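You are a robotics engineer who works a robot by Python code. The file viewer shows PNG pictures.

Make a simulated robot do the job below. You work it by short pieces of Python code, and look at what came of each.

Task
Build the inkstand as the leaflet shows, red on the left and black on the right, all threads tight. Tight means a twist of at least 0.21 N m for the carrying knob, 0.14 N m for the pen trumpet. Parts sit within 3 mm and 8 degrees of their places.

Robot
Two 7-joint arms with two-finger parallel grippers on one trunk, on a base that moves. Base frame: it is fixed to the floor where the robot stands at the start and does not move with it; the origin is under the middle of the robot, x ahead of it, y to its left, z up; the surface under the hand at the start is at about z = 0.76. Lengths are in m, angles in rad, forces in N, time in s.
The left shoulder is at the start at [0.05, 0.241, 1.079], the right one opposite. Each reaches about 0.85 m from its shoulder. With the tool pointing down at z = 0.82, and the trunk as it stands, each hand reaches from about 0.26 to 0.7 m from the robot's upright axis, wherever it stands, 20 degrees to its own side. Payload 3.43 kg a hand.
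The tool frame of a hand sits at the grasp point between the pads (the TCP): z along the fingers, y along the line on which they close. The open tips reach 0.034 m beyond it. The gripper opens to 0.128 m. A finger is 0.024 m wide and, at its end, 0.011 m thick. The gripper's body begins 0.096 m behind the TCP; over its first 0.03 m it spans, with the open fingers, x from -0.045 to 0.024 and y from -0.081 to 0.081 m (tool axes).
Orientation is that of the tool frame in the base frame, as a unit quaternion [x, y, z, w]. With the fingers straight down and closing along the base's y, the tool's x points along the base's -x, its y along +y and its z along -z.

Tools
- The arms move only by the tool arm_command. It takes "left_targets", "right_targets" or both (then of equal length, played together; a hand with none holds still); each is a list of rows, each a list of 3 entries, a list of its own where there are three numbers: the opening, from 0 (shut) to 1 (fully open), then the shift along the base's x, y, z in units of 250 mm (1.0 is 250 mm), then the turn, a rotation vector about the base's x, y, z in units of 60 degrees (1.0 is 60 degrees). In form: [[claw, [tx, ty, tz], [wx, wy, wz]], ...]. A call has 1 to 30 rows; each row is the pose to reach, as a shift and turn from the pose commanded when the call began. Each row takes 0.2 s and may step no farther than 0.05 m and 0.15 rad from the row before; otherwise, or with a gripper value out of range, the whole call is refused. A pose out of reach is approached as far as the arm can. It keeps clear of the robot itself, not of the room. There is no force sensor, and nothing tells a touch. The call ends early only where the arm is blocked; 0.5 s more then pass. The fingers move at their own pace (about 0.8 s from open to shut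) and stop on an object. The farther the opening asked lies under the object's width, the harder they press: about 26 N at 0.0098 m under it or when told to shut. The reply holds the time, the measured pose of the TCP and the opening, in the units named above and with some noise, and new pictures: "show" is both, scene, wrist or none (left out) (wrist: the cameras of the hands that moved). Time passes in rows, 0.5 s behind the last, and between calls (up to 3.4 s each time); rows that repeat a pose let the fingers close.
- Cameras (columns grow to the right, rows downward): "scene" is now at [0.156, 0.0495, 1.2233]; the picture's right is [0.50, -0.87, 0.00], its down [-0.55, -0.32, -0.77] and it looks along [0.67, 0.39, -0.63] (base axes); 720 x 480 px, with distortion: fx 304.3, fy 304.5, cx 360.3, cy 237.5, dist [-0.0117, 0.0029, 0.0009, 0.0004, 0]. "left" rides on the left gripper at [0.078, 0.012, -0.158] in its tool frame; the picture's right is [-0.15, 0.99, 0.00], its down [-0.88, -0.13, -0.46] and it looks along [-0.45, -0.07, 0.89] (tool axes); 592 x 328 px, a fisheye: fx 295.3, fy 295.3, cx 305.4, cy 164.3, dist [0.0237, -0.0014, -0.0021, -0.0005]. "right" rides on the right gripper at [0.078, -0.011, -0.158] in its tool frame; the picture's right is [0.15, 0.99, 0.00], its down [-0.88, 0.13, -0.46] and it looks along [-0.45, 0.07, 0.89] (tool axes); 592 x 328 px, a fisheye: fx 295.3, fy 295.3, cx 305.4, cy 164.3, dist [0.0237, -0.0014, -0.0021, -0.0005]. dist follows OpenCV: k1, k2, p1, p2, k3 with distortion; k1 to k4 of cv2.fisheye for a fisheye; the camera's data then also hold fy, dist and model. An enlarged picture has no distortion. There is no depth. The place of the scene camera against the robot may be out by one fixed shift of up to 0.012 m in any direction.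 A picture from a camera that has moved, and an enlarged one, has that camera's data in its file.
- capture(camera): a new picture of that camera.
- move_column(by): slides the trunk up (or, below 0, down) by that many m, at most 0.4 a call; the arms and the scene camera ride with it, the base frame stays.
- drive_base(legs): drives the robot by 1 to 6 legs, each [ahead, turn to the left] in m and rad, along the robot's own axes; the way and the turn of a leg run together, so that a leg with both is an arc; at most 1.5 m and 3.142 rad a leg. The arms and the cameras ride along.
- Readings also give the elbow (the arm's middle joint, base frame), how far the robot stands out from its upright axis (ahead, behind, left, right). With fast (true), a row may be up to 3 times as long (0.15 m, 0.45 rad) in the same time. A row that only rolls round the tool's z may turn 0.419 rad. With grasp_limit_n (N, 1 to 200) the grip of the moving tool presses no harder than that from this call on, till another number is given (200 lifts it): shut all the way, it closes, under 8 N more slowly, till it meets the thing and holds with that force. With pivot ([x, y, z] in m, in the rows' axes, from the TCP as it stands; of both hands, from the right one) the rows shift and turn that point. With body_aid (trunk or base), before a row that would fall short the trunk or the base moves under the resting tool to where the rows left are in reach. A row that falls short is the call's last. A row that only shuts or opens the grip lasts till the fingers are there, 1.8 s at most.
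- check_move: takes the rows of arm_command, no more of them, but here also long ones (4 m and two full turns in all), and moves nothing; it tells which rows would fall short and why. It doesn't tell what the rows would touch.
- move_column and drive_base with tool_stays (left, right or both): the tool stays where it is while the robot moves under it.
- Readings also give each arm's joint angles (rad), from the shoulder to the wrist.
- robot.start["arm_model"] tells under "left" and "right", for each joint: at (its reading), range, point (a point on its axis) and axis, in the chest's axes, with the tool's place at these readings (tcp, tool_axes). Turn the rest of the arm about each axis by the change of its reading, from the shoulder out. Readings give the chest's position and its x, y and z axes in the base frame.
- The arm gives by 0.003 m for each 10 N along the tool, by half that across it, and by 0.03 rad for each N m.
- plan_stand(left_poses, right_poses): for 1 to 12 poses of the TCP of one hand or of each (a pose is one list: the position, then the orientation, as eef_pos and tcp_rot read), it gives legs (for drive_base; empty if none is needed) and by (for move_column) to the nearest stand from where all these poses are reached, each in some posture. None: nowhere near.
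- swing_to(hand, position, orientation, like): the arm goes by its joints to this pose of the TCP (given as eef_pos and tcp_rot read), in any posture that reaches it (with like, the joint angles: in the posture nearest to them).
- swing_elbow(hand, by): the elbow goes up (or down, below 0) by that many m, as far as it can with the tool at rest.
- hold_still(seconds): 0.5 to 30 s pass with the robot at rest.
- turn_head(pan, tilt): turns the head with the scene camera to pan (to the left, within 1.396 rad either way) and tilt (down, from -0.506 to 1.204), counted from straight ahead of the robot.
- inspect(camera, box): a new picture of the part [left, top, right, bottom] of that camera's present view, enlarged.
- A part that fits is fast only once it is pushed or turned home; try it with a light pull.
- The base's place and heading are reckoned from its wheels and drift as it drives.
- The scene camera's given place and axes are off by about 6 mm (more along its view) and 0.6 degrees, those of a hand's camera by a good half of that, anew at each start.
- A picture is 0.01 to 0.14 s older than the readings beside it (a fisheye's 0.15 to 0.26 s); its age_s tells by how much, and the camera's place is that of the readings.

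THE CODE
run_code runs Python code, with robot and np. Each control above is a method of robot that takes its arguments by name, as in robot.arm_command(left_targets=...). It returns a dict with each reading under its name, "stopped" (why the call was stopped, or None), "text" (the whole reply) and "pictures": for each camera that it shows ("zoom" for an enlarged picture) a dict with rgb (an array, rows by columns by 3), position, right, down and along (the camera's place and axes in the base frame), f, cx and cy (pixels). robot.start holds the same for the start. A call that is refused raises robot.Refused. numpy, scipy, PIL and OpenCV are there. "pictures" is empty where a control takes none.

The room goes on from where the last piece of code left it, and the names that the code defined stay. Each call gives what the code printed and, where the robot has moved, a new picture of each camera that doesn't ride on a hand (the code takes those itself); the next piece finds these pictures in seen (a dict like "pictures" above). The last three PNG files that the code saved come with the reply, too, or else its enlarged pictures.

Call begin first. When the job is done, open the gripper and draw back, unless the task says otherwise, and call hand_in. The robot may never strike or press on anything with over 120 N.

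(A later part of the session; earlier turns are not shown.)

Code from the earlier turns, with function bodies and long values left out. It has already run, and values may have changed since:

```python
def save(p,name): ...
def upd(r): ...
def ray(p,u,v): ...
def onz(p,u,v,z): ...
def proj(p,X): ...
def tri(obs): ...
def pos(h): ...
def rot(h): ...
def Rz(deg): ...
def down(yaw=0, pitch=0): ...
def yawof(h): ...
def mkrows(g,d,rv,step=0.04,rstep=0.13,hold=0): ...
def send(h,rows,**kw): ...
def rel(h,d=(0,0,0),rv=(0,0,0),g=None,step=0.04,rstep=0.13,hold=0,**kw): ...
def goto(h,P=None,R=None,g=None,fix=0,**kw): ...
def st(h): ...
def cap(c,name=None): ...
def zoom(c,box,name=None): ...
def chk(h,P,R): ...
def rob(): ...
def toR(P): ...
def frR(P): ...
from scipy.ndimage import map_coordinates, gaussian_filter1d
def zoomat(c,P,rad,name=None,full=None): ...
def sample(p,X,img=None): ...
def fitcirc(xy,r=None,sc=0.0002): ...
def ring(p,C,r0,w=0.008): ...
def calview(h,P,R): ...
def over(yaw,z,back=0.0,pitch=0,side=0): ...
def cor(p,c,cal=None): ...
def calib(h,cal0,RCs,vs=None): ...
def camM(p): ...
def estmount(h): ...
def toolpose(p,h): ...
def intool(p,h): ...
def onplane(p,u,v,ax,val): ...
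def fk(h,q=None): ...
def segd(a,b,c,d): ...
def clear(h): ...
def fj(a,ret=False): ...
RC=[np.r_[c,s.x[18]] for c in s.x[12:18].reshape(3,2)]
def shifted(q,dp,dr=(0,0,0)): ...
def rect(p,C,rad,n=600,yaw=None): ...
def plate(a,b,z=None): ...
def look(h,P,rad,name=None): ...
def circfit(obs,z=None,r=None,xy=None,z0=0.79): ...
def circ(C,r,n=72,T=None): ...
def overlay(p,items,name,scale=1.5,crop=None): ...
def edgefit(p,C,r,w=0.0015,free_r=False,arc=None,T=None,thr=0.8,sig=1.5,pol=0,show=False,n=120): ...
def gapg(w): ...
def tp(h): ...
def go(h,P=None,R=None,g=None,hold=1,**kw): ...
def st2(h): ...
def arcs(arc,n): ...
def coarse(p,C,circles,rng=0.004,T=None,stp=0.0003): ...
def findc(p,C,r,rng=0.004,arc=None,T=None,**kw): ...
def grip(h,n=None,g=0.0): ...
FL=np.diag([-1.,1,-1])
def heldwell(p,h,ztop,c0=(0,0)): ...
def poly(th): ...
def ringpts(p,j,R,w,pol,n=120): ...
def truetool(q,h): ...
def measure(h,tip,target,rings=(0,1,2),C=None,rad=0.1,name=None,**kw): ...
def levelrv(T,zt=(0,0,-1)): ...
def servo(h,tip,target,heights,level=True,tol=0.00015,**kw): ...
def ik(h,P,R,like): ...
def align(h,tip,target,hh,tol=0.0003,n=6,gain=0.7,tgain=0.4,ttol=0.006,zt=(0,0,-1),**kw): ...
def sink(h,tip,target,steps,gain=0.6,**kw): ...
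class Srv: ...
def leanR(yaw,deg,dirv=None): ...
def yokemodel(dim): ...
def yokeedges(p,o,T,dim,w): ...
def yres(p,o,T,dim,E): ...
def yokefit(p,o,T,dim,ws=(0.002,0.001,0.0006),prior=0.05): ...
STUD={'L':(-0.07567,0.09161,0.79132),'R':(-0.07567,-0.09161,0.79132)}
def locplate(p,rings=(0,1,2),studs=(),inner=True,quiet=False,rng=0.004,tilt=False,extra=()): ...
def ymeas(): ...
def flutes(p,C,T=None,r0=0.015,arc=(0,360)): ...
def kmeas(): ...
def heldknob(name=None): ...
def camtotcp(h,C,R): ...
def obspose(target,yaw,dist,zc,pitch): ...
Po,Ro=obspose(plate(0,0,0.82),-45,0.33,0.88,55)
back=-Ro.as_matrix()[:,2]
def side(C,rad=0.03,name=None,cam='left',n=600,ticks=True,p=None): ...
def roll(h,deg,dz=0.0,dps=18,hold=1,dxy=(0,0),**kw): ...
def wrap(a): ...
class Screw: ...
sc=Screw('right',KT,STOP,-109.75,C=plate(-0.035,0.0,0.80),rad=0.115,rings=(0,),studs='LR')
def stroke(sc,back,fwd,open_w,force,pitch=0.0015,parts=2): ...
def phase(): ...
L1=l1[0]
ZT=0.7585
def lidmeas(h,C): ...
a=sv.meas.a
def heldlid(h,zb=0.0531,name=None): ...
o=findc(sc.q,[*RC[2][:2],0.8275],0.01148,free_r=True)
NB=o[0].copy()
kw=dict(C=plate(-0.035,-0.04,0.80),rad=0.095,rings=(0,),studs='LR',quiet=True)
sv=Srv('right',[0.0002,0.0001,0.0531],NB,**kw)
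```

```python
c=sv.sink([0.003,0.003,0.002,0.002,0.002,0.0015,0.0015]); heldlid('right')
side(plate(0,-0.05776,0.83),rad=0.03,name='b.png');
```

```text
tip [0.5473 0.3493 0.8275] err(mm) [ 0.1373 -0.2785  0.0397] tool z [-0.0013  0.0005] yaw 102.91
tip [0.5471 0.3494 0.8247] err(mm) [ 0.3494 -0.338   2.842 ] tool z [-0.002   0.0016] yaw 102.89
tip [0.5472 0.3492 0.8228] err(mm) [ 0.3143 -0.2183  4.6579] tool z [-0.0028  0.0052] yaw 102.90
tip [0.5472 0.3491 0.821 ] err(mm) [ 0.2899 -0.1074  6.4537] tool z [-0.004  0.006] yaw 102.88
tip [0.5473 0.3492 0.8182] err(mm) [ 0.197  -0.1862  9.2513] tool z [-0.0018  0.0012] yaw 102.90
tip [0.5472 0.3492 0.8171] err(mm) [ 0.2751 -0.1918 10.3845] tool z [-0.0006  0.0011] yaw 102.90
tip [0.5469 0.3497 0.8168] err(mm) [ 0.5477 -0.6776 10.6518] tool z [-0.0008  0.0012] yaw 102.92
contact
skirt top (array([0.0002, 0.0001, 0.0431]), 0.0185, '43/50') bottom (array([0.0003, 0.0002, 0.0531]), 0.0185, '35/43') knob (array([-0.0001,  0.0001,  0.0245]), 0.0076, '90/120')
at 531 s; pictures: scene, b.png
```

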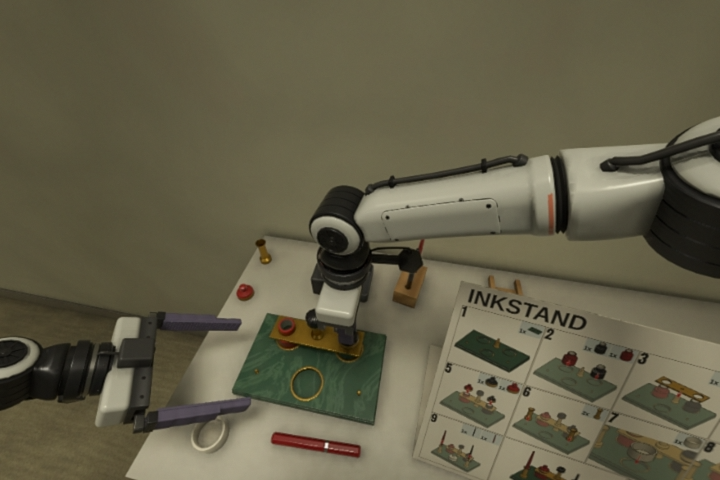

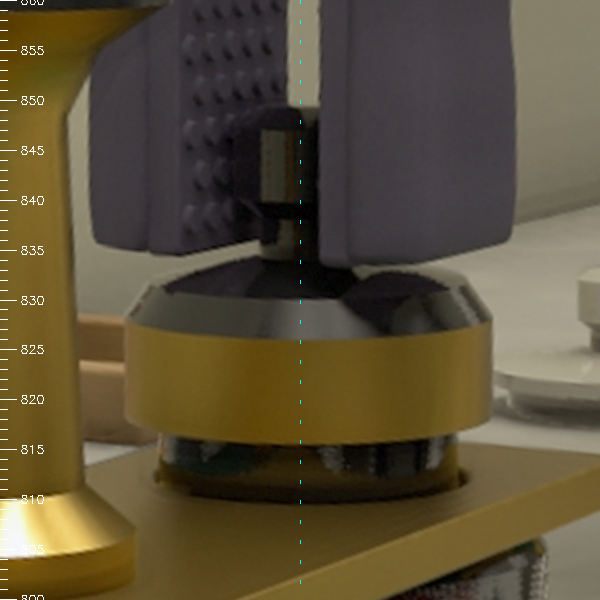

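```python
rel('right',[0,0,0.001]); rel('right',g=gapg(0.026),hold=1)
rel('right',[0,0,0.08],step=0.02)
go('right',plate(0,-0.06,1.12),down(103),step=0.03,g=gapg(0.05))
go('right',[0.72,-0.03,1.12],down(103),step=0.03); print(clear('right'))
go('left',Po+back*0.06+[0,0,0.08],Ro,step=0.03)
go('left',[0.47,0.56,0.98],down(-77),step=0.03); st2('left')
go('left',plate(-0.01,0.05,0.94),down(-77),step=0.03); st2('left')
q=locplate(look('left',plate(-0.035,0.03,0.8),0.1,'a.png'),rings=(0,),studs='LR')
o=findc(q,[*RC[1][:2],0.8275],0.01148,free_r=True); print(o,(o[0]-RC[1])*1000); NR=o[0].copy()
```

```text
{'upper': np.float64(0.299), 'fore': np.float64(0.295), 'hand': np.float64(0.149), 'elbow': [0.505, -0.231, 1.292]}
left t 542.1 cam-tcp [0.4704 0.5602 0.9796] read [0.4701 0.5607 0.9785] fk [0.4689 0.5607 0.9797] yaw -76.82 z [0.002 0.001] gap 0.1277 q [1.466, 1.243, -1.391, 2.128, 1.583, -1.655, -0.677]
left t 543.7 cam-tcp [0.5154 0.4511 0.9395] read [0.514  0.4521 0.9399] fk [0.515  0.4508 0.9384] yaw -76.73 z [0.003  0.0011] gap 0.1277 q [1.415, 0.867, -1.47, 2.065, 1.471, -1.6, -0.368]
locplate shift [-0.28  0.26  0.31] yaw -0.04 pts [(0, 120), (0, 120)] 2 mad 0.05
(array([0.5221, 0.4613, 0.8275]), 0.01146, '118/120') [-0.0798 -0.236  45.0937]
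at 544 s; pictures: scene, a.png
```

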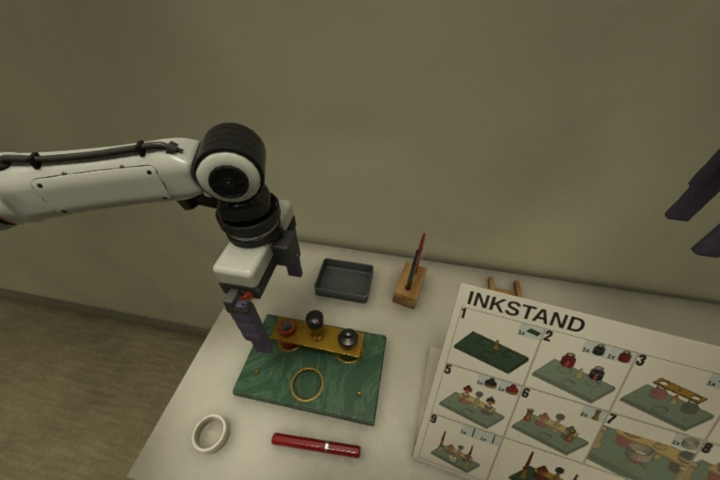

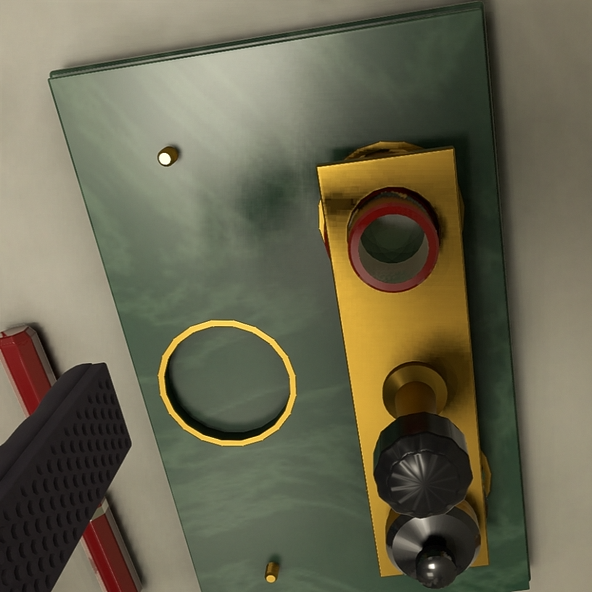

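```python
RL=np.array([0.5775,0.6164,0.7685])
go('left',[*RL[:2],0.94],down(-77),g=gapg(0.034),step=0.03)
go('left',[*RL[:2],0.86],down(-77),step=0.02); st2('left')
sv=Srv('left',[0,0,0.03],np.zeros(3),meas=lidmeas('left',RL)); sv.m(); sv.to(0.022); sv.to(0.008); sv.to(0.0); st2('left')
a=sv.meas.a; overlay(sv.q,[circ(a[0],a[1]),circ(a[0]+[0,0,0.0186],0.0076),circ(a[0]+[0,0,-0.01],0.0187)],'a.png');
```

```text
left t 547.8 cam-tcp [0.5792 0.6169 0.8571] read [0.5782 0.6159 0.8573] fk [0.5782 0.6151 0.857 ] yaw -76.61 z [0.0044 0.0031] gap 0.0339 q [1.26, 0.972, -1.473, 1.55, 1.395, -1.403, -0.972]
err [ -3.2    0.8  -45.61] tool z [0.004 0.003] (array([0.576 , 0.6176, 0.7685]), 0.01847, '63/66')
err [  1.26   0.09 -23.09] tool z [-0.0034  0.    ] (array([0.5744, 0.6164, 0.7685]), 0.01851, '59/66')
err [ 0.83  0.11 -9.08] tool z [-0.002  -0.0011] (array([0.5756, 0.6173, 0.7685]), 0.01846, '54/66')
err [ 0.77 -0.04 -0.53] tool z [-0.0014 -0.0003] (array([0.5772, 0.6164, 0.7685]), 0.01845, '52/66')
left t 552.2 cam-tcp [0.5765 0.6165 0.812 ] read [0.5733 0.6174 0.8124] fk [0.5742 0.6152 0.8111] yaw -76.74 z [-0.0014 -0.0003] gap 0.0339 q [1.178, 0.942, -1.492, 1.491, 1.36, -1.316, -0.991]
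at 552 s; pictures: scene, a.png
```

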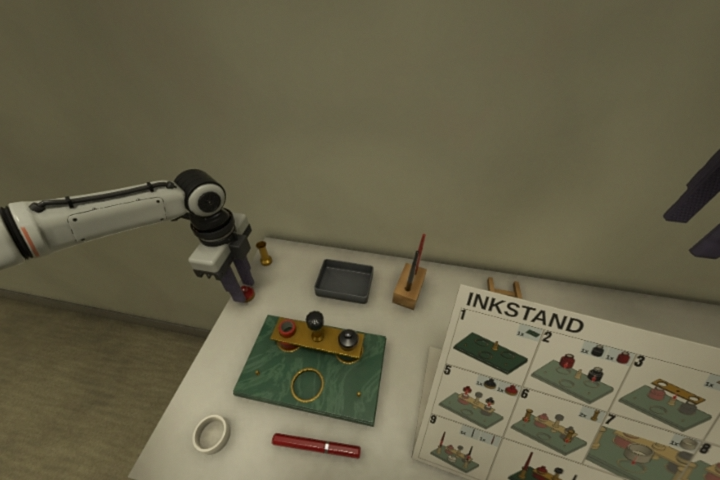

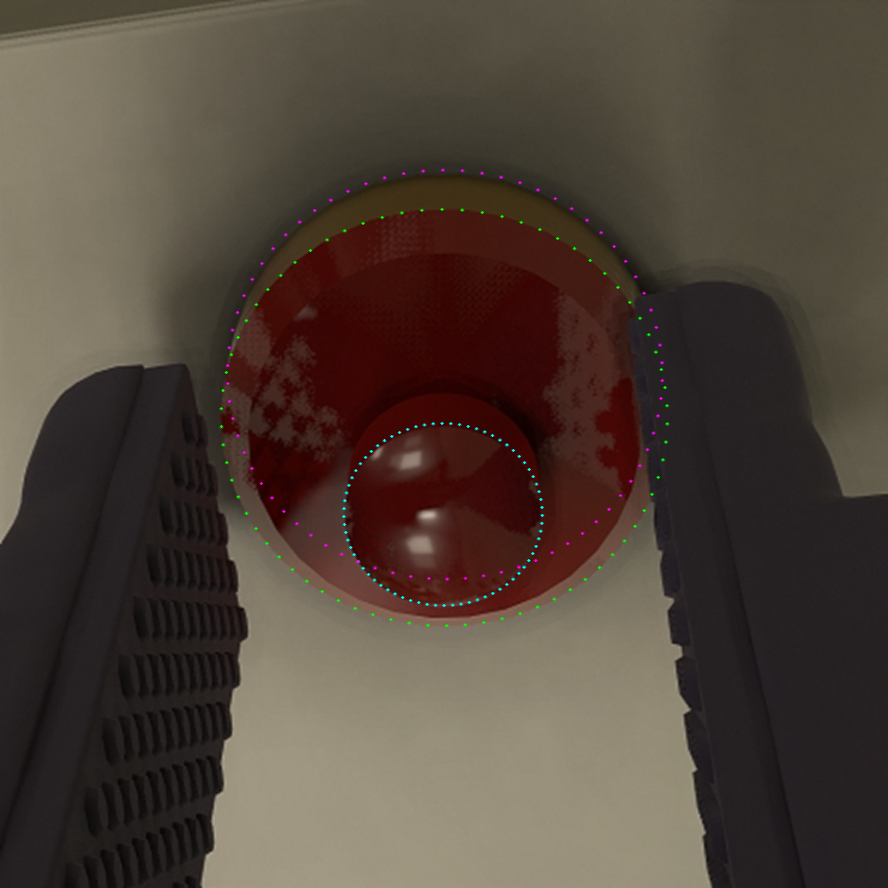

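```python
grip('left',12); heldlid('left',0.0535)
rel('left',[0,0,0.03],step=0.01); rel('left',[0,0,0.075],step=0.025)
go('left',[*NR[:2],0.915],down(-77),step=0.025); st2('left')
la,lb=heldlid('left',0.0535,name='a.png')
kw=dict(C=plate(-0.035,0.04,0.80),rad=0.095,rings=(0,),studs='LR',quiet=True)
sv=Srv('left',(la+lb)/2+[0,0,0.005],NR,**kw); sv.m(); sv.to(0.015); sv.to(0.006); sv.to(0.002)
print(sv.q['info']); zs=zoomat('scene',NR,0.04,'b.png')
```

```text
gap 0.0141
skirt top (array([-0.0002, -0.0001,  0.0435]), 0.0185, '41/50') bottom (array([-0.0003, -0.0002,  0.0535]), 0.0185, '35/43') knob (array([-0.0003, -0.0004,  0.0249]), 0.0076, '70/120')
left t 558.9 cam-tcp [0.5249 0.4598 0.9158] read [0.523  0.4585 0.9153] fk [0.5238 0.4585 0.9166] yaw -77.19 z [0.0021 0.0013] gap 0.0141 q [1.349, 0.864, -1.478, 2.016, 1.407, -1.562, -0.421]
skirt top (array([-0.0002, -0.0002,  0.0435]), 0.0185, '41/50') bottom (array([-0.0002, -0.0001,  0.0535]), 0.0185, '42/43') knob (array([-0.0003, -0.0003,  0.0249]), 0.0076, '78/120')
tip [0.523  0.459  0.8626] err(mm) [ -0.8651   2.2769 -35.1299] tool z [0.002  0.0016] yaw -77.10
tip [0.5214 0.4615 0.8427] err(mm) [  0.7104  -0.1759 -15.1698] tool z [0.0019 0.0026] yaw -77.19
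tip [0.5222 0.4608 0.8331] err(mm) [-0.1036  0.485  -5.598 ] tool z [0.0015 0.0034] yaw -77.11
tip [0.5212 0.4614 0.8292] err(mm) [ 0.8971 -0.0836 -1.7339] tool z [0.0009 0.0009] yaw -77.06
([(0, 77), (0, 78)], 1)
at 563 s; pictures: scene, a.png, b.png
```

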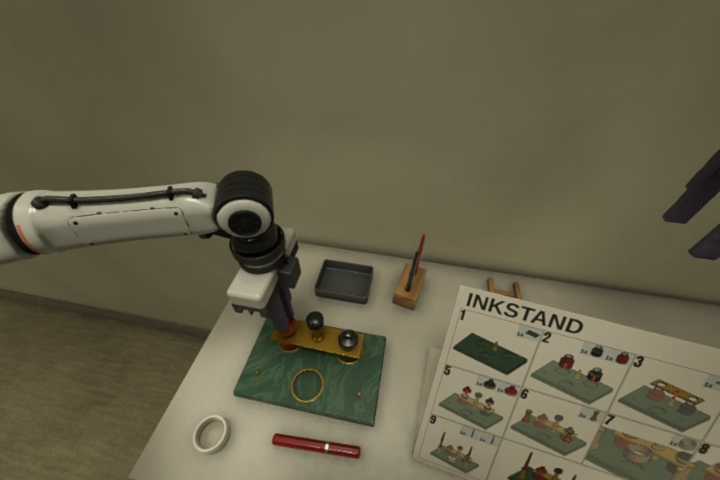

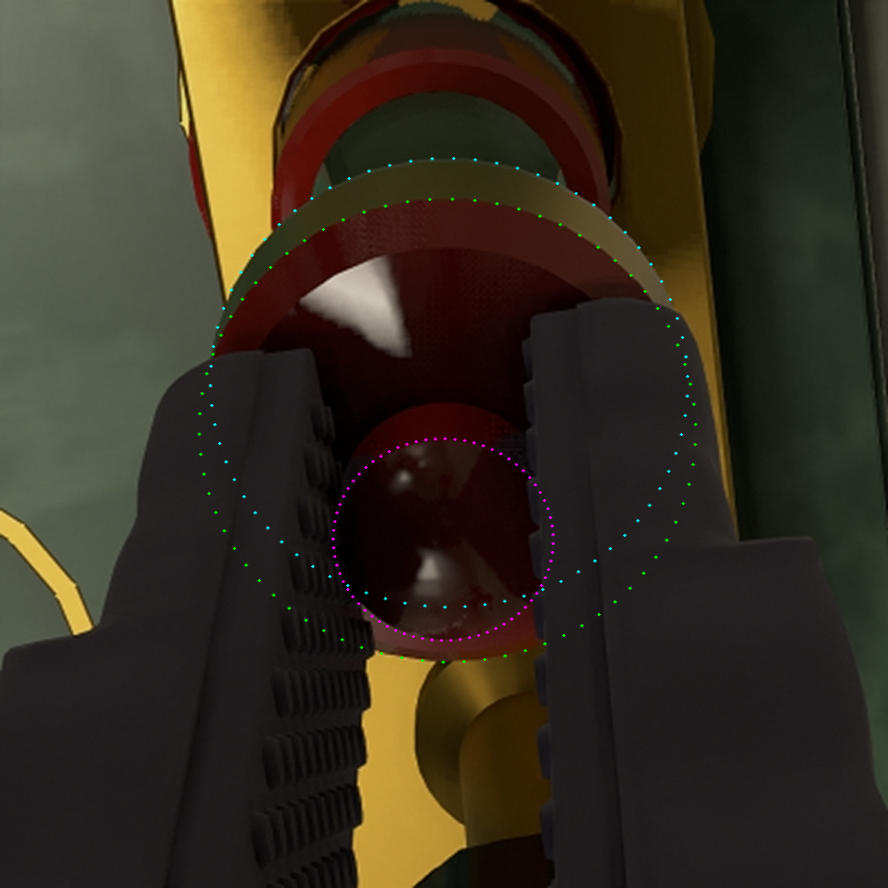

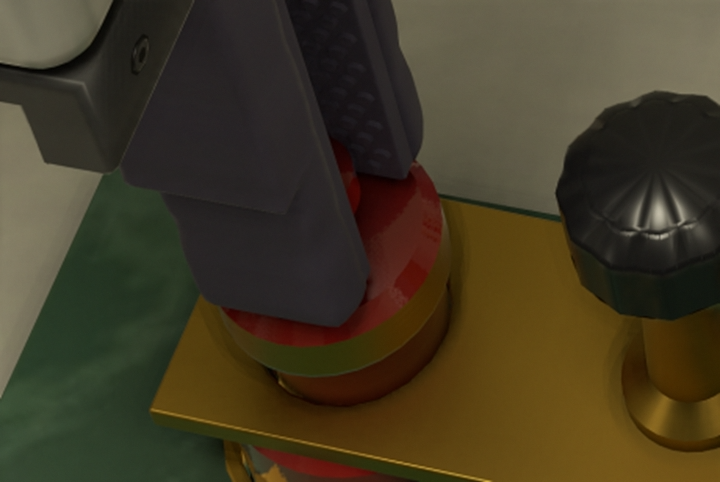

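```python
sv.hist=sv.hist[1:]
c=sv.sink([0.002,0.003,0.003,0.002,0.002,0.0015,0.0015]); heldlid('left',0.0535)
zs=zoomat('scene',NR,0.04,'b.png')
```

```text
tip [0.5213 0.4615 0.8273] err(mm) [ 0.772  -0.2395  0.1654] tool z [0.0009 0.0018] yaw -77.06
tip [0.5217 0.4609 0.8246] err(mm) [0.4469 0.4251 2.884 ] tool z [0.0017 0.0008] yaw -77.07
tip [0.5218 0.461  0.8219] err(mm) [0.3394 0.3419 5.6166] tool z [0.0014 0.0028] yaw -77.09
tip [0.5217 0.4609 0.8193] err(mm) [0.3799 0.4042 8.2311] tool z [-0.0004  0.0011] yaw -77.06
tip [0.522  0.4609 0.818 ] err(mm) [0.1471 0.3658 9.4733] tool z [0.0016 0.0023] yaw -77.07
tip [0.5221 0.461  0.818 ] err(mm) [0.0555 0.3466 9.5019] tool z [0.0016 0.0024] yaw -77.08
contact
skirt top (array([-0.0002, -0.0002,  0.0435]), 0.0185, '40/50') bottom (array([-0.0002, -0.0002,  0.0535]), 0.0185, '43/43') knob (array([-0.0003, -0.0002,  0.0249]), 0.0076, '86/120')
at 570 s; pictures: scene, b.png
```

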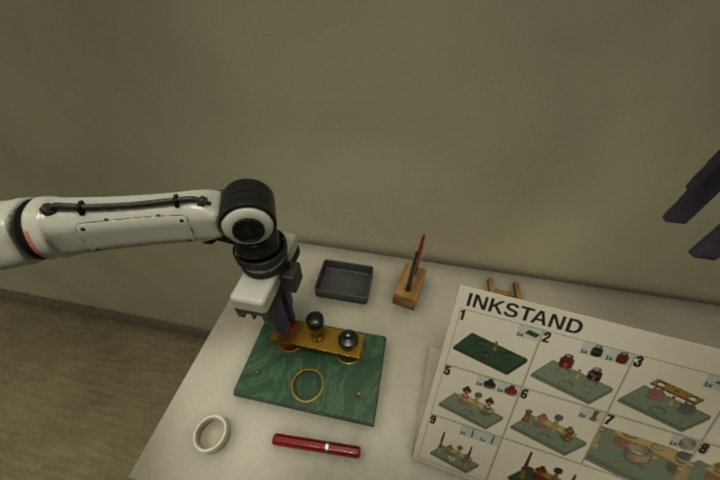

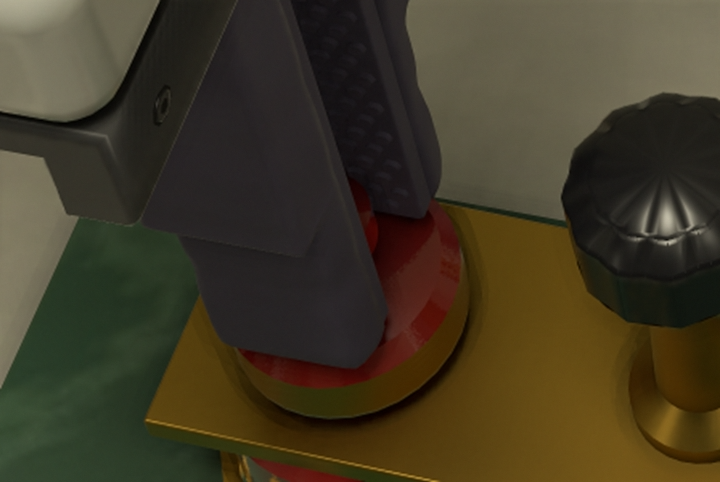

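```python
rel('left',[0,0,0.001]); rel('left',g=gapg(0.026),hold=1)
rel('left',[0,0,0.08],step=0.02)
T1=np.array([0.6751,0.6339,0.8215])
go('left',[0.62,0.60,0.95],down(13),g=gapg(0.044),step=0.03)
go('left',[*T1[:2],0.885],down(13),step=0.02); st2('left')
def trmeas(h,C,ztip):
    def f():
        p=look(h,[*C[:2],0.80],0.035); o,T=toolpose(p,h); ya=np.degrees(np.arctan2(T[1,0],T[0,0]))
        c=coarse(p,[*C[:2],0.8215],[(0,0.0125,None),(0,0.0113,None)],0.005)
        a=edgefit(p,c,0.0125,w=0.0005,free_r=True)
        b=findc(p,[*a[0][:2],0.7705],0.014,arc=(ya-95,ya+95),rng=0.0015,free_r=True)
        e=np.r_[(a[0]-(o+T[:,2]*0.02))[:2],ztip+0.034-o[2]]
        print('err',(e*1000).round(2),'tool z',T[:2,2],'rim',a,'foot',None if b is None else ((b[0]-a[0])[:2]*1000,b[1:])); f.a=a; f.b=b; return e,T,p
    return f
sv=Srv('left',[0,0,0.02],np.zeros(3),meas=trmeas('left',T1,0.762)); sv.m()
a=sv.meas.a; overlay(sv.q,[circ(a[0],a[1]),circ([*a[0][:2],0.7705],0.014),circ([*a[0][:2],0.7595],0.014)],'a.png');
```

```text
left t 577.5 cam-tcp [0.6776 0.6344 0.8859] read [0.6755 0.6349 0.8865] fk [0.6759 0.6347 0.8858] yaw 12.86 z [ 0.0045 -0.0002] gap 0.0438 q [1.349, 0.661, -1.405, 1.0, 1.408, -1.497, 0.335]
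err [ -0.51   0.45 -89.79] tool z [0.0048 0.0003] rim (array([0.6772, 0.6347, 0.8215]), 0.0124, '120/120') foot (array([-0.1014,  0.0435]), (0.01382, '63/63'))
at 578 s; pictures: scene, a.png
```

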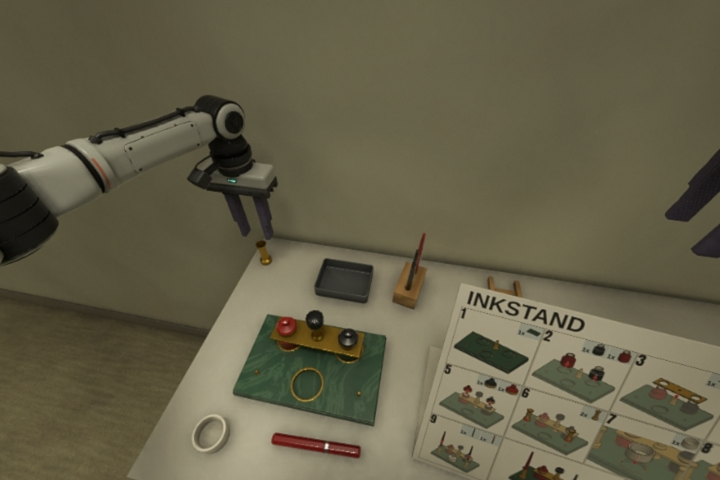

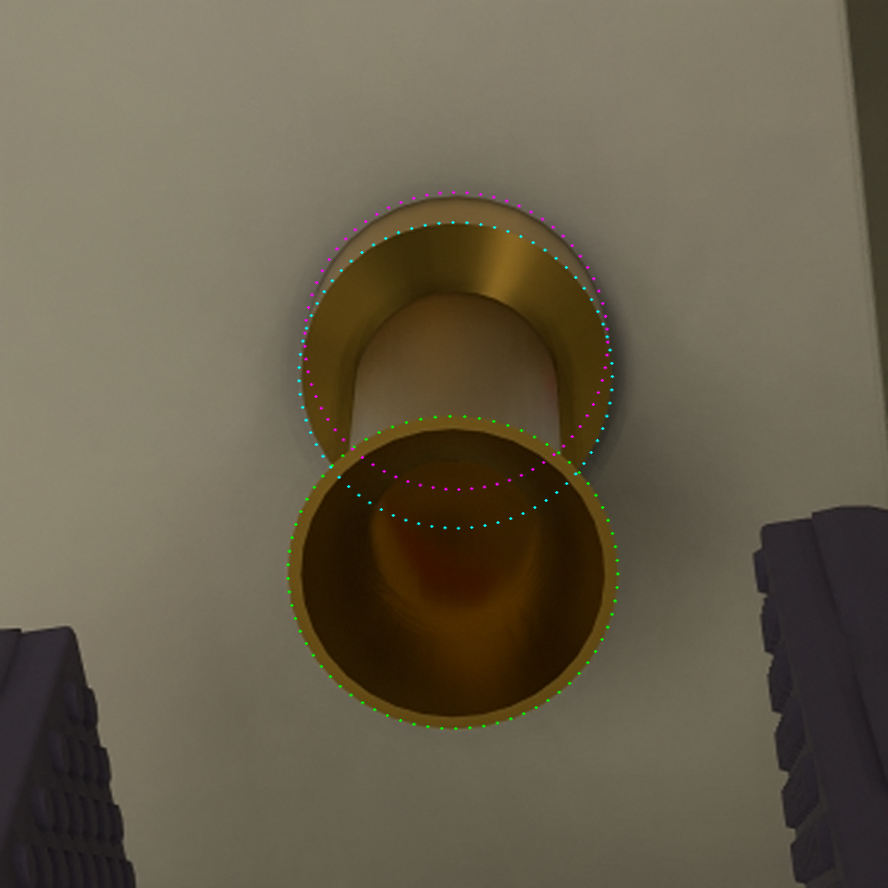

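```python
T1=sv.meas.a[0]
sv.to(0.05); sv.to(0.025); sv.to(0.01); sv.to(0.004); st2('left')
a=sv.meas.a; overlay(sv.q,[circ(a[0],a[1]),circ([*a[0][:2],0.7705],0.014),circ([*a[0][:2],0.7595],0.014)],'a.png');
def facets(p,C,r,T=None,lo=12,hi=70):
    T=np.eye(3) if T is None else T
    th=np.radians(np.arange(0,360,0.5)); rs=np.arange(r-0.0005,r+0.0005,0.00002)
    L=np.stack([np.outer(np.cos(th),rs),np.outer(np.sin(th),rs),np.zeros((len(th),len(rs)))],-1)
    v=np.nan_to_num(sample(p,np.array(C[:3])+L@T.T)); g=np.linalg.norm(gaussian_filter1d(v,4,axis=1,order=1,mode='nearest'),axis=2)
    w=np.clip(g-0.5*g.max(1,keepdims=True),0,None); rr=(w*rs).sum(1)/(w.sum(1)+1e-9)
    d=rr-gaussian_filter1d(rr,16,mode='wrap'); d=np.clip(d,-0.00008,0.00008); F=np.fft.rfft(d)/len(th)*2
    return F
o,T=tp('left'); p=cor(zoomat('left',a[0],0.016),'left')
for r_ in (0.0124,0.0113):
    c=edgefit(p,a[0],r_,w=0.0004,free_r=True); F=facets(p,c[0],c[1]); k=np.argsort(-np.abs(F))[:4]; print(c,k,np.abs(F[k])*1000,np.degrees(-np.angle(F[k]))/k)
save(p,'b.png')
```

```text
err [  1.17  -0.23 -51.1 ] tool z [-0.0038 -0.0026] rim (array([0.6772, 0.635 , 0.8215]), 0.01246, '119/120') foot (array([-0.2711,  0.0831]), (0.01388, '63/63'))
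err [ -0.43   0.45 -24.91] tool z [-0.0049 -0.0031] rim (array([0.6764, 0.6349, 0.8215]), 0.0124, '120/120') foot (array([-0.26  ,  0.0783]), (0.01385, '61/63'))
err [-0.41 -0.67 -9.7 ] tool z [-0.005  -0.0048] rim (array([0.6746, 0.6364, 0.8215]), 0.01235, '120/120') foot (array([-0.1861, -0.0069]), (0.01381, '61/63'))
err [-1.38 -0.14 -2.41] tool z [-0.0037 -0.0021] rim (array([0.6737, 0.6361, 0.8215]), 0.01226, '120/120') foot (array([0.0229, 0.1354]), (0.01372, '61/63'))
left t 583.7 cam-tcp [0.6752 0.6363 0.7984] read [0.6752 0.635  0.7991] fk [0.6757 0.6355 0.8014] yaw 12.90 z [-0.0037 -0.0021] gap 0.0438 q [1.215, 0.567, -1.424, 0.815, 1.386, -1.335, 0.255]
(array([0.6737, 0.6361, 0.8215]), 0.01227, '120/120') [32 64 18 19] [0.0243 0.0067 0.0043 0.004 ] [ 3.7107 -1.5748  1.8965 -8.0624]
(array([0.6737, 0.6361, 0.8215]), 0.01129, '120/120') [ 32  64 152  51] [0.0226 0.0049 0.0019 0.0019] [ 3.7082 -1.9634  0.7372 -2.8489]
at 584 s; pictures: scene, a.png, b.png
```

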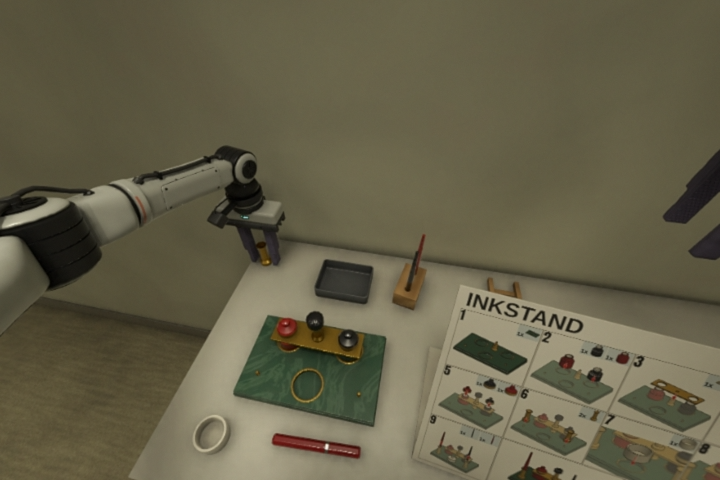

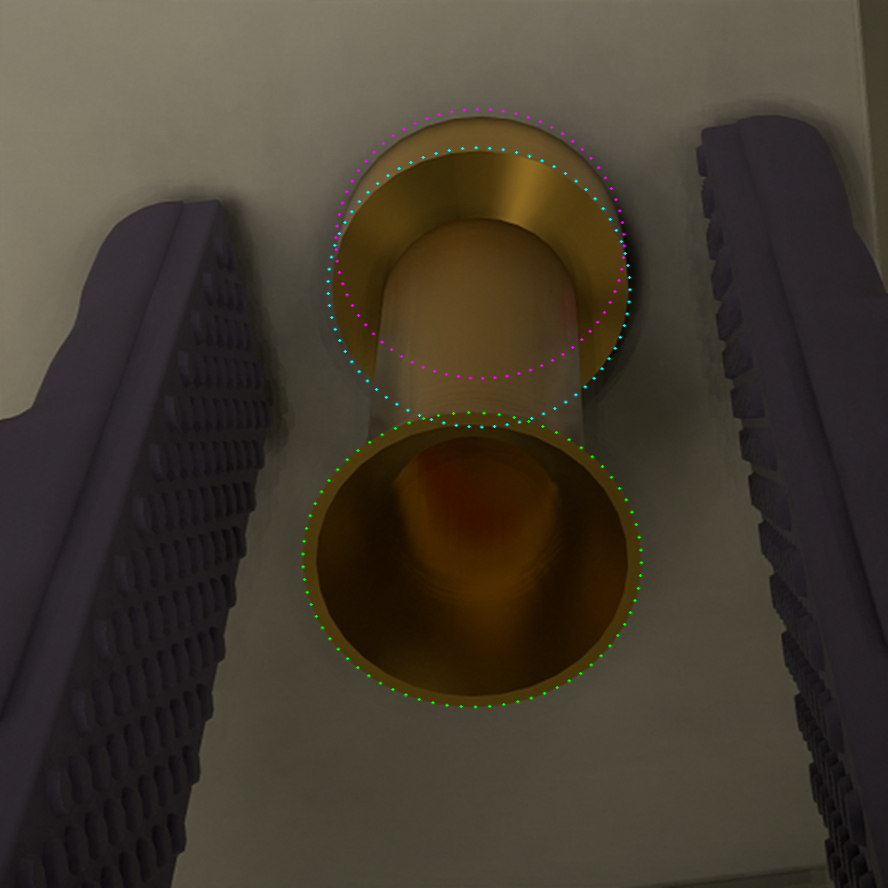

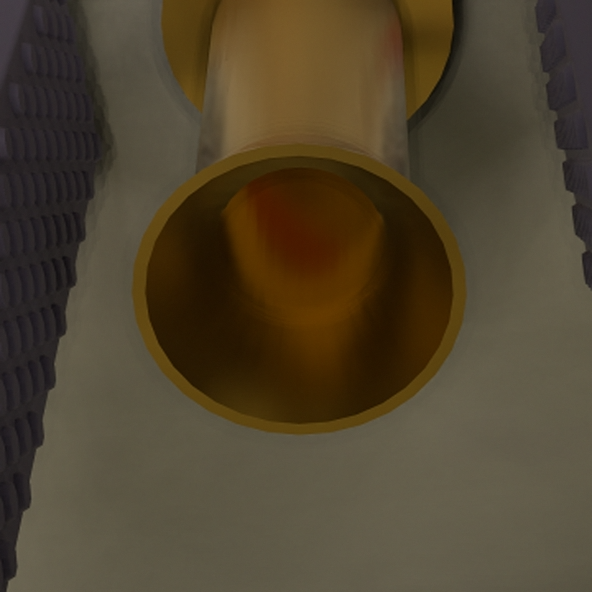

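```python
RRIM=0.01242
def rimtool(h,guess,name=None):
    o,T=tp(h); p=look(h,o+T@np.array(guess),0.018); q=intool(p,h)
    c=coarse(q,guess,[(0,0.0124,None),(0,0.0114,None)],0.004,FL); a=edgefit(q,c,0.0124,w=0.0005,free_r=True,T=FL)
    X=q['position']+(a[0]-q['position'])*RRIM/a[1]
    ph=[]
    for r_ in (a[1],a[1]-0.00098):
        F=facets(q,a[0],r_,FL); ph.append(F[32])
    F=np.mean(ph); phd=round(float(np.degrees(-np.angle(F))/32),2)
    if name: overlay(q,[circ(X,RRIM)],name)
    return X,phd,abs(F),a[2],toolpose(p,h)[1],p
def trmeas2(h,zt=-0.0255):
    def f():
        X,phd,amp,n,T,p=rimtool(h,f.g); f.g=X; e=T@(X-[0,0,zt]); e[:2]-=T[:2,2]*0.055
        print('rim in tool',X,n,'err',(e*1000).round(2),'tool z',T[:2,2]); return e,T,p
    f.g=np.array([0,0,-0.022]); return f
sv=Srv('left',[0,0,0.03],np.zeros(3),meas=trmeas2('left')); sv.m(); sv.to(0.003); sv.to(0.0)
```

```text
rim in tool [ 0.0006 -0.0001 -0.0214] 120/120 err [-0.35 -0.11 -4.07] tool z [-0.0038 -0.0022]
rim in tool [ 0.      0.0004 -0.0222] 120/120 err [-0.12  0.03 -3.27] tool z [0.0003 0.0077]
rim in tool [ 0.     -0.0001 -0.0251] 120/120 err [-0.15 -0.12 -0.37] tool z [ 0.0031 -0.0001]
at 586 s; pictures: scene, 1474_zoom.png, 1479_zoom.png, 1484_zoom.png
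```

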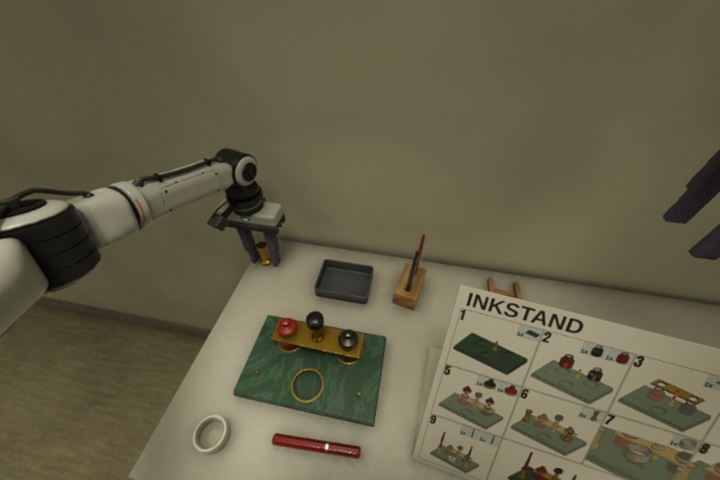

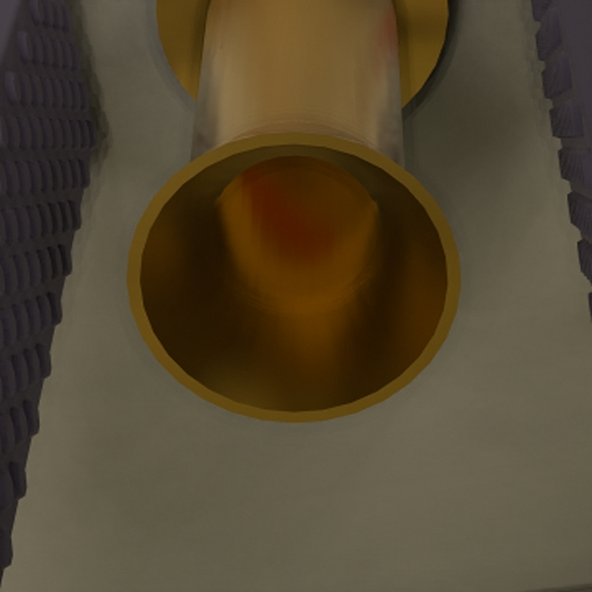

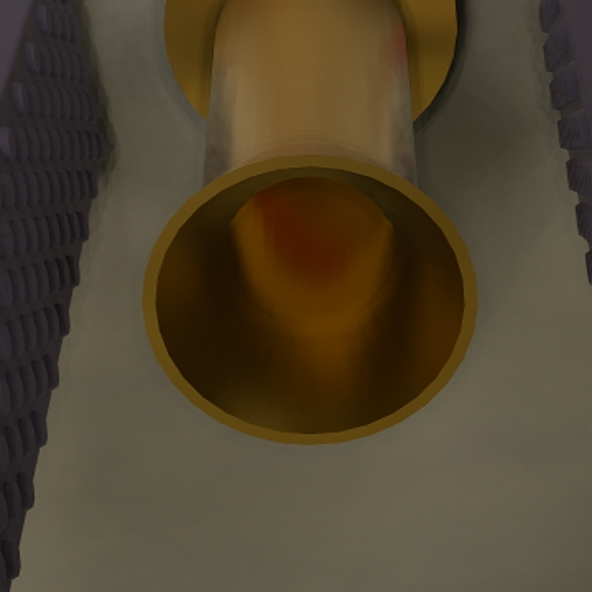

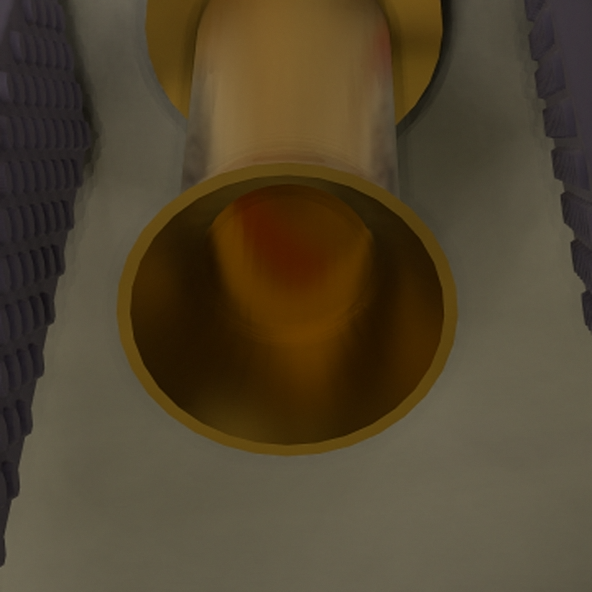

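```python
def heldtr(h,name=None,g=(0,0,-0.025)):
    X,phd,amp,n,T,p=rimtool(h,np.array(g))
    o,T=tp(h); p=look(h,o+T[:,2]*0.01,0.032); q=intool(p,h)
    b=findc(q,[0,0,X[2]+0.051],0.01385,arc=(110,250),rng=0.0015,T=FL)
    c=edgefit(q,b[0]+[0,0,0.0102],0.01385,w=0.0007,arc=(120,240),T=FL)
    print('rim',X,phd,n,'foot top',b,'foot bottom',c)
    if name: overlay(q,[circ(X,RRIM),circ(b[0],b[1]),circ(c[0],c[1])],name)
    return X,b[0]
grip('left',12); heldtr('left')
rel('left',[0,0,0.03],step=0.01); rel('left',[0,0,0.07],step=0.025)
SL=plate(*STUD['L']); SR=plate(*STUD['R'])
go('left',[0.50,0.56,0.90],down(13),step=0.03)
go('left',[*SL[:2],0.88],down(13),step=0.025); st2('left')
X,B=heldtr('left','a.png')
```

```text
gap 0.0272
rim [-0.0001 -0.0002 -0.0252] 2.2 119/120 foot top (array([ 0.0004, -0.0001,  0.0258]), 0.01385, '41/46') foot bottom (array([ 0.0003, -0.0001,  0.036 ]), 0.01385, '33/40')
left t 594.6 cam-tcp [0.4387 0.4775 0.8783] read [0.4387 0.4768 0.8786] fk [0.4392 0.4776 0.8786] yaw 12.96 z [-0.0003  0.0008] gap 0.0272 q [1.183, 1.089, -1.482, 2.286, 1.267, -1.496, 1.21]
rim [-0.0001 -0.0002 -0.0252] 2.14 117/120 foot top (array([ 0.0004, -0.0001,  0.0258]), 0.01385, '45/46') foot bottom (array([ 0.0003, -0.0001,  0.036 ]), 0.01385, '40/40')
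at 596 s; pictures: scene, a.png
```

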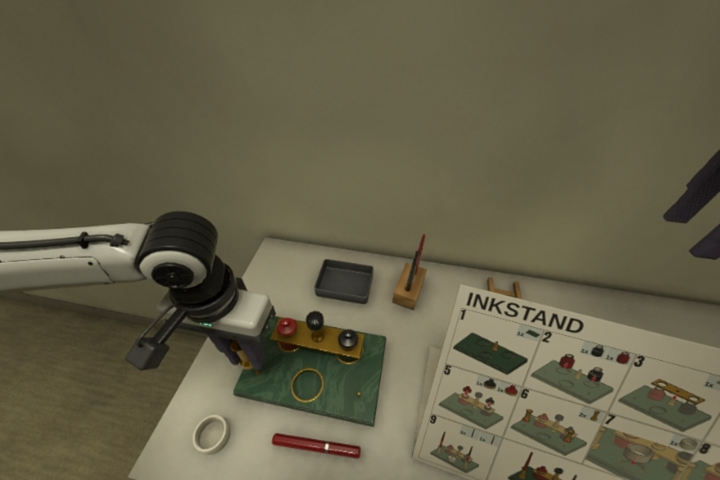

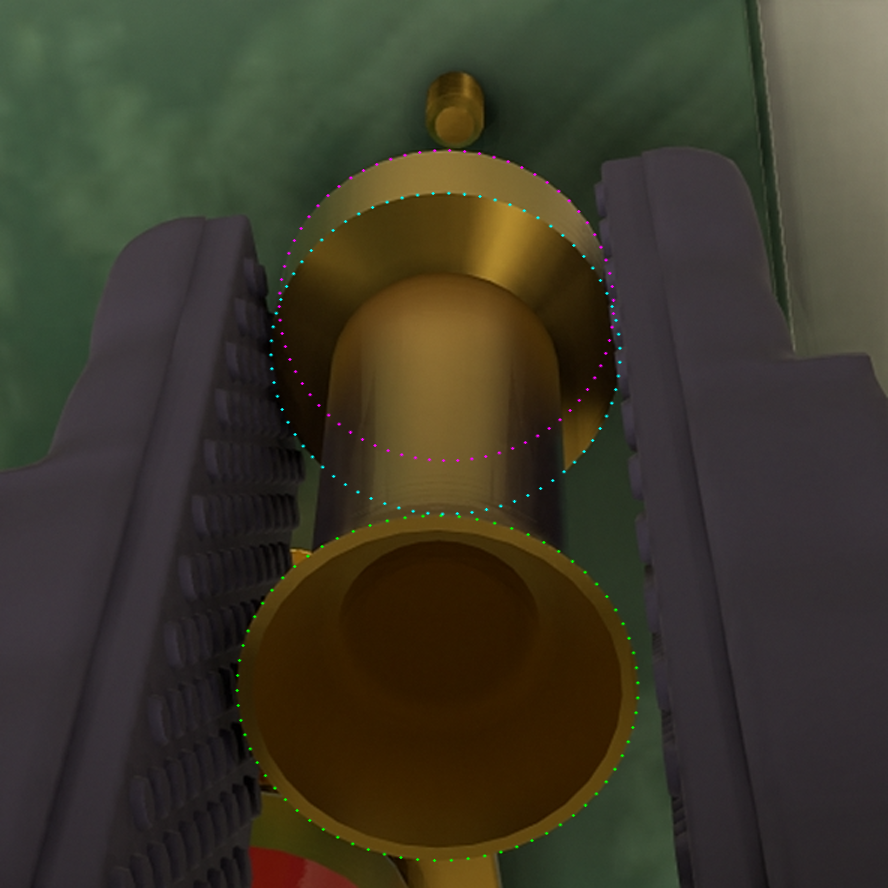

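```python
TT=np.array([0.0003,-0.0001,0.0365])
kwL=dict(C=plate(-0.076,0.035,0.79),rad=0.085,rings=(0,),studs='LR')
sv=Srv('left',TT,SL,**kwL); sv.m(); sv.to(0.03); sv.kw['quiet']=True; sv.to(0.012); sv.to(0.005); sv.to(0.002); st2('left')
print(sv.q['info']); save(sv.q,'a.png'); zs=zoomat('scene',SL+[0,0,0.01],0.04,'b.png')
```

```text
locplate shift [ 1.34 -0.72  0.81] yaw -0.02 pts [(0, 120), (0, 120)] 0 mad 0.049
tip [0.4398 0.477  0.8427] err(mm) [  1.1104   0.5868 -51.3926] tool z [-0.0002  0.0011] yaw 12.96
locplate shift [0.78 1.55 0.19] yaw 0.01 pts [(0, 120), (0, 120)] 0 mad 0.048
tip [0.4399 0.4775 0.8219] err(mm) [  0.9486   0.1294 -30.5579] tool z [0.0009 0.0001] yaw 12.94
tip [0.4398 0.4779 0.8029] err(mm) [  1.0907  -0.3128 -11.5757] tool z [0.0024 0.0008] yaw 12.93
tip [0.4404 0.4771 0.7959] err(mm) [ 0.4978  0.4728 -4.6231] tool z [0.0018 0.0008] yaw 12.92
tip [0.4413 0.4781 0.793 ] err(mm) [-0.4049 -0.4989 -1.6313] tool z [0.0003 0.0017] yaw 13.00
left t 600.8 cam-tcp [0.4412 0.4788 0.8274] read [0.4409 0.4777 0.8279] fk [0.4405 0.478  0.8284] yaw 12.99 z [0.0004 0.0018] gap 0.0272 q [1.08, 1.058, -1.538, 2.21, 1.138, -1.401, 1.192]
([(0, 120), (0, 120)], 0)
at 601 s; pictures: scene, a.png, b.png
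```

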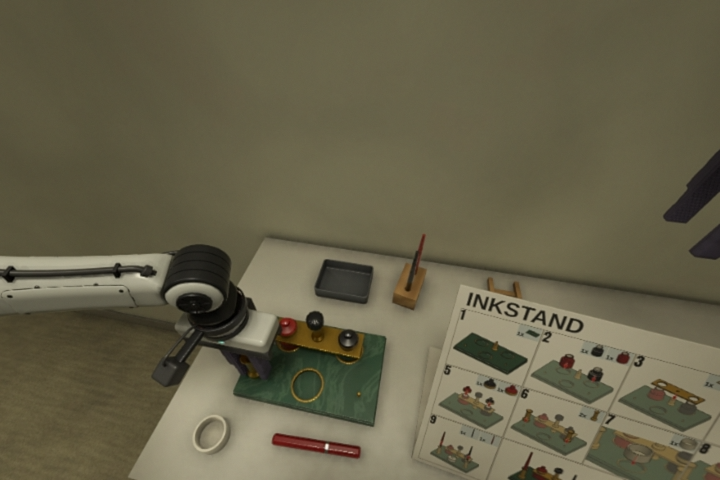

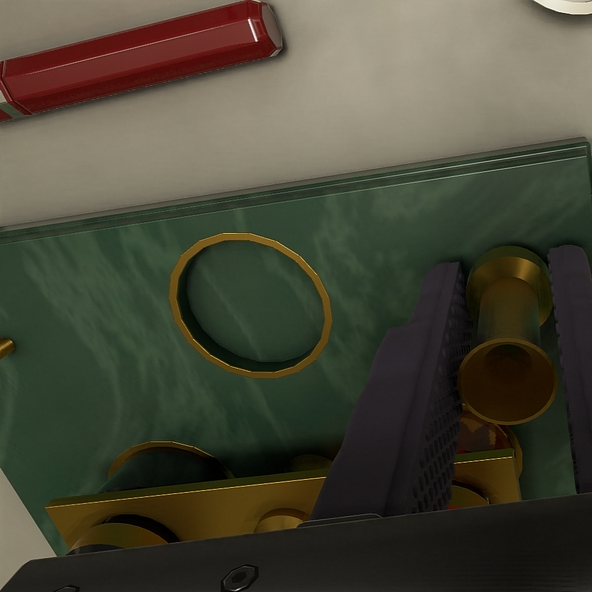

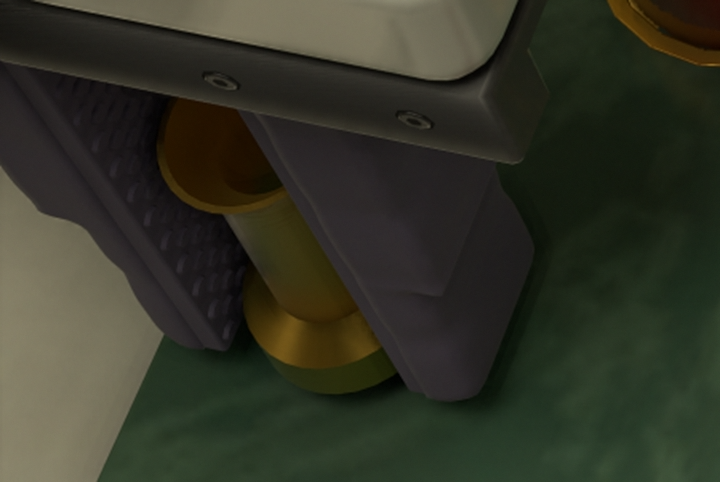

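```python
sv.hist=sv.hist[2:]
c=sv.sink([0.002,0.002,0.0015,0.0015,0.0015,0.0015]); heldtr('left')
zs=zoomat('scene',SL+[0,0,0.01],0.04,'b.png')
```

```text
tip [0.4412 0.4781 0.7918] err(mm) [-0.3356 -0.5032 -0.4347] tool z [0.0003 0.0029] yaw 12.96
tip [0.4415 0.4775 0.7892] err(mm) [-0.5804  0.14    2.0831] tool z [0.001  0.0011] yaw 12.94
tip [0.4412 0.4776 0.7876] err(mm) [-0.352   0.0389  3.6861] tool z [0.0005 0.0013] yaw 12.98
tip [0.4409 0.4776 0.7864] err(mm) [-0.0194  0.043   4.921 ] tool z [-0.0005 -0.0011] yaw 12.99
tip [0.4409 0.4776 0.7864] err(mm) [-0.0416  0.0465  4.9076] tool z [-0.0006 -0.001 ] yaw 12.97
contact
rim [ 0.0005 -0.0002 -0.0253] 2.84 116/120 foot top (array([ 0.0007, -0.0001,  0.0257]), 0.01385, '45/46') foot bottom (array([ 0.0005, -0.    ,  0.0359]), 0.01385, '40/40')
at 607 s; pictures: scene, b.png
```

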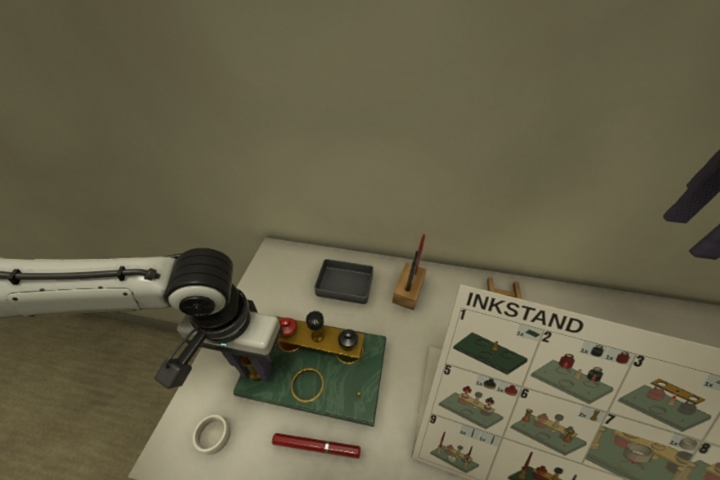

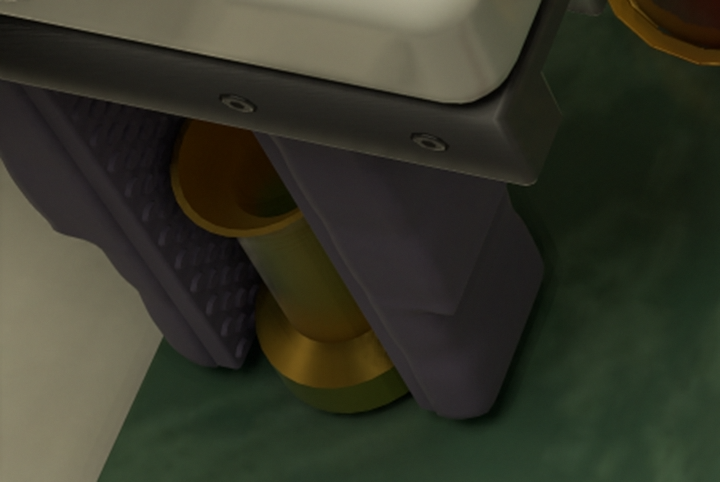

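```python
class TScrew(Screw):
    def full(s):
        s.m(); X,phd,amp,n,T,p=rimtool(s.h,getattr(s,'g',np.array([0,0,-0.025]))); s.g=X
        o=s.X-s.T@s.tip; W=o+s.T@X; s.ph=phd; s.rimz=W[2]
        print('    rim in tool',X,'rim z %.4f'%W[2],'rim xy',((W-s.axis)[:2]*1000).round(1),'facet phase',phd,n); return W
sc=TScrew('left',TT,SL,12.97,**kwL); sc.full()
sc.turn(-75,-0.0002); sc.turn(-75,-0.0002); sc.turn(-70,-0.0002); sc.full()
sc.turn(0,0.0012,meas=False)
rel('left',g=gapg(0.037),hold=1); sc.turn(220,0,meas=False); sc.full()
```

```text
turned 0 tip z 0.7864 zc 0.0 xy [ 0. -0.] lag vis 0.01 raw 0.00 tilt [-0.001 -0.001] gap 0.0272 q7 1.189 ([(0, 120), (0, 120)], 0) [0.3 0.8 0.7]
    rim in tool [ 0.0005 -0.0002 -0.0253] rim z 0.8482 rim xy [-0.1 -0. ] facet phase 2.81 116/120
turned 75 tip z 0.7853 zc -0.2 xy [ 0.7 -1.3] lag vis -0.12 raw -0.12 tilt [ 0.    -0.003] gap 0.0262 q7 -0.093 ([(0, 39), (0, 40)], 0) [-0.6 -1.1  0.4]
turned 150 tip z 0.7849 zc -0.4 xy [-0.8 -1. ] lag vis -0.16 raw -0.12 tilt [-0.004 -0.005] gap 0.0262 q7 -1.384 ([(0, 120), (0, 120)], 0) [-0.9  0.1 -0.2]
turned 220 tip z 0.7847 zc -0.6 xy [-1.1  0.4] lag vis -0.18 raw -0.16 tilt [-0.007  0.003] gap 0.0262 q7 -2.58 ([(0, 81), (0, 77)], 0) [0.5 0.5 1.1]
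turned 220 tip z 0.7847 zc -0.6 xy [-1.1  0.4] lag vis -0.18 raw -0.16 tilt [-0.007  0.003] gap 0.0262 q7 -2.58 ([(0, 80), (0, 77)], 0) [0.5 0.5 1. ]
    rim in tool [ 0.0008 -0.0001 -0.0258] rim z 0.8470 rim xy [-0.2 -0. ] facet phase 0.31 116/120
turned 220 tip z 0.7854 zc 0.6 xy [0.3 0. ] lag vis 0.01 raw 0.01 tilt [-0.002  0.004] gap 0.0372 q7 1.197 ([(0, 120), (0, 120)], 0) [ 0.3 -0.8  0.6]
    rim in tool [ 0.0005 -0.     -0.0259] rim z 0.8478 rim xy [ 0.2 -0.2] facet phase 5.16 120/120
at 626 s; pictures: scene, 1590_zoom.png, 1596_zoom.png, 1600_zoom.png
```

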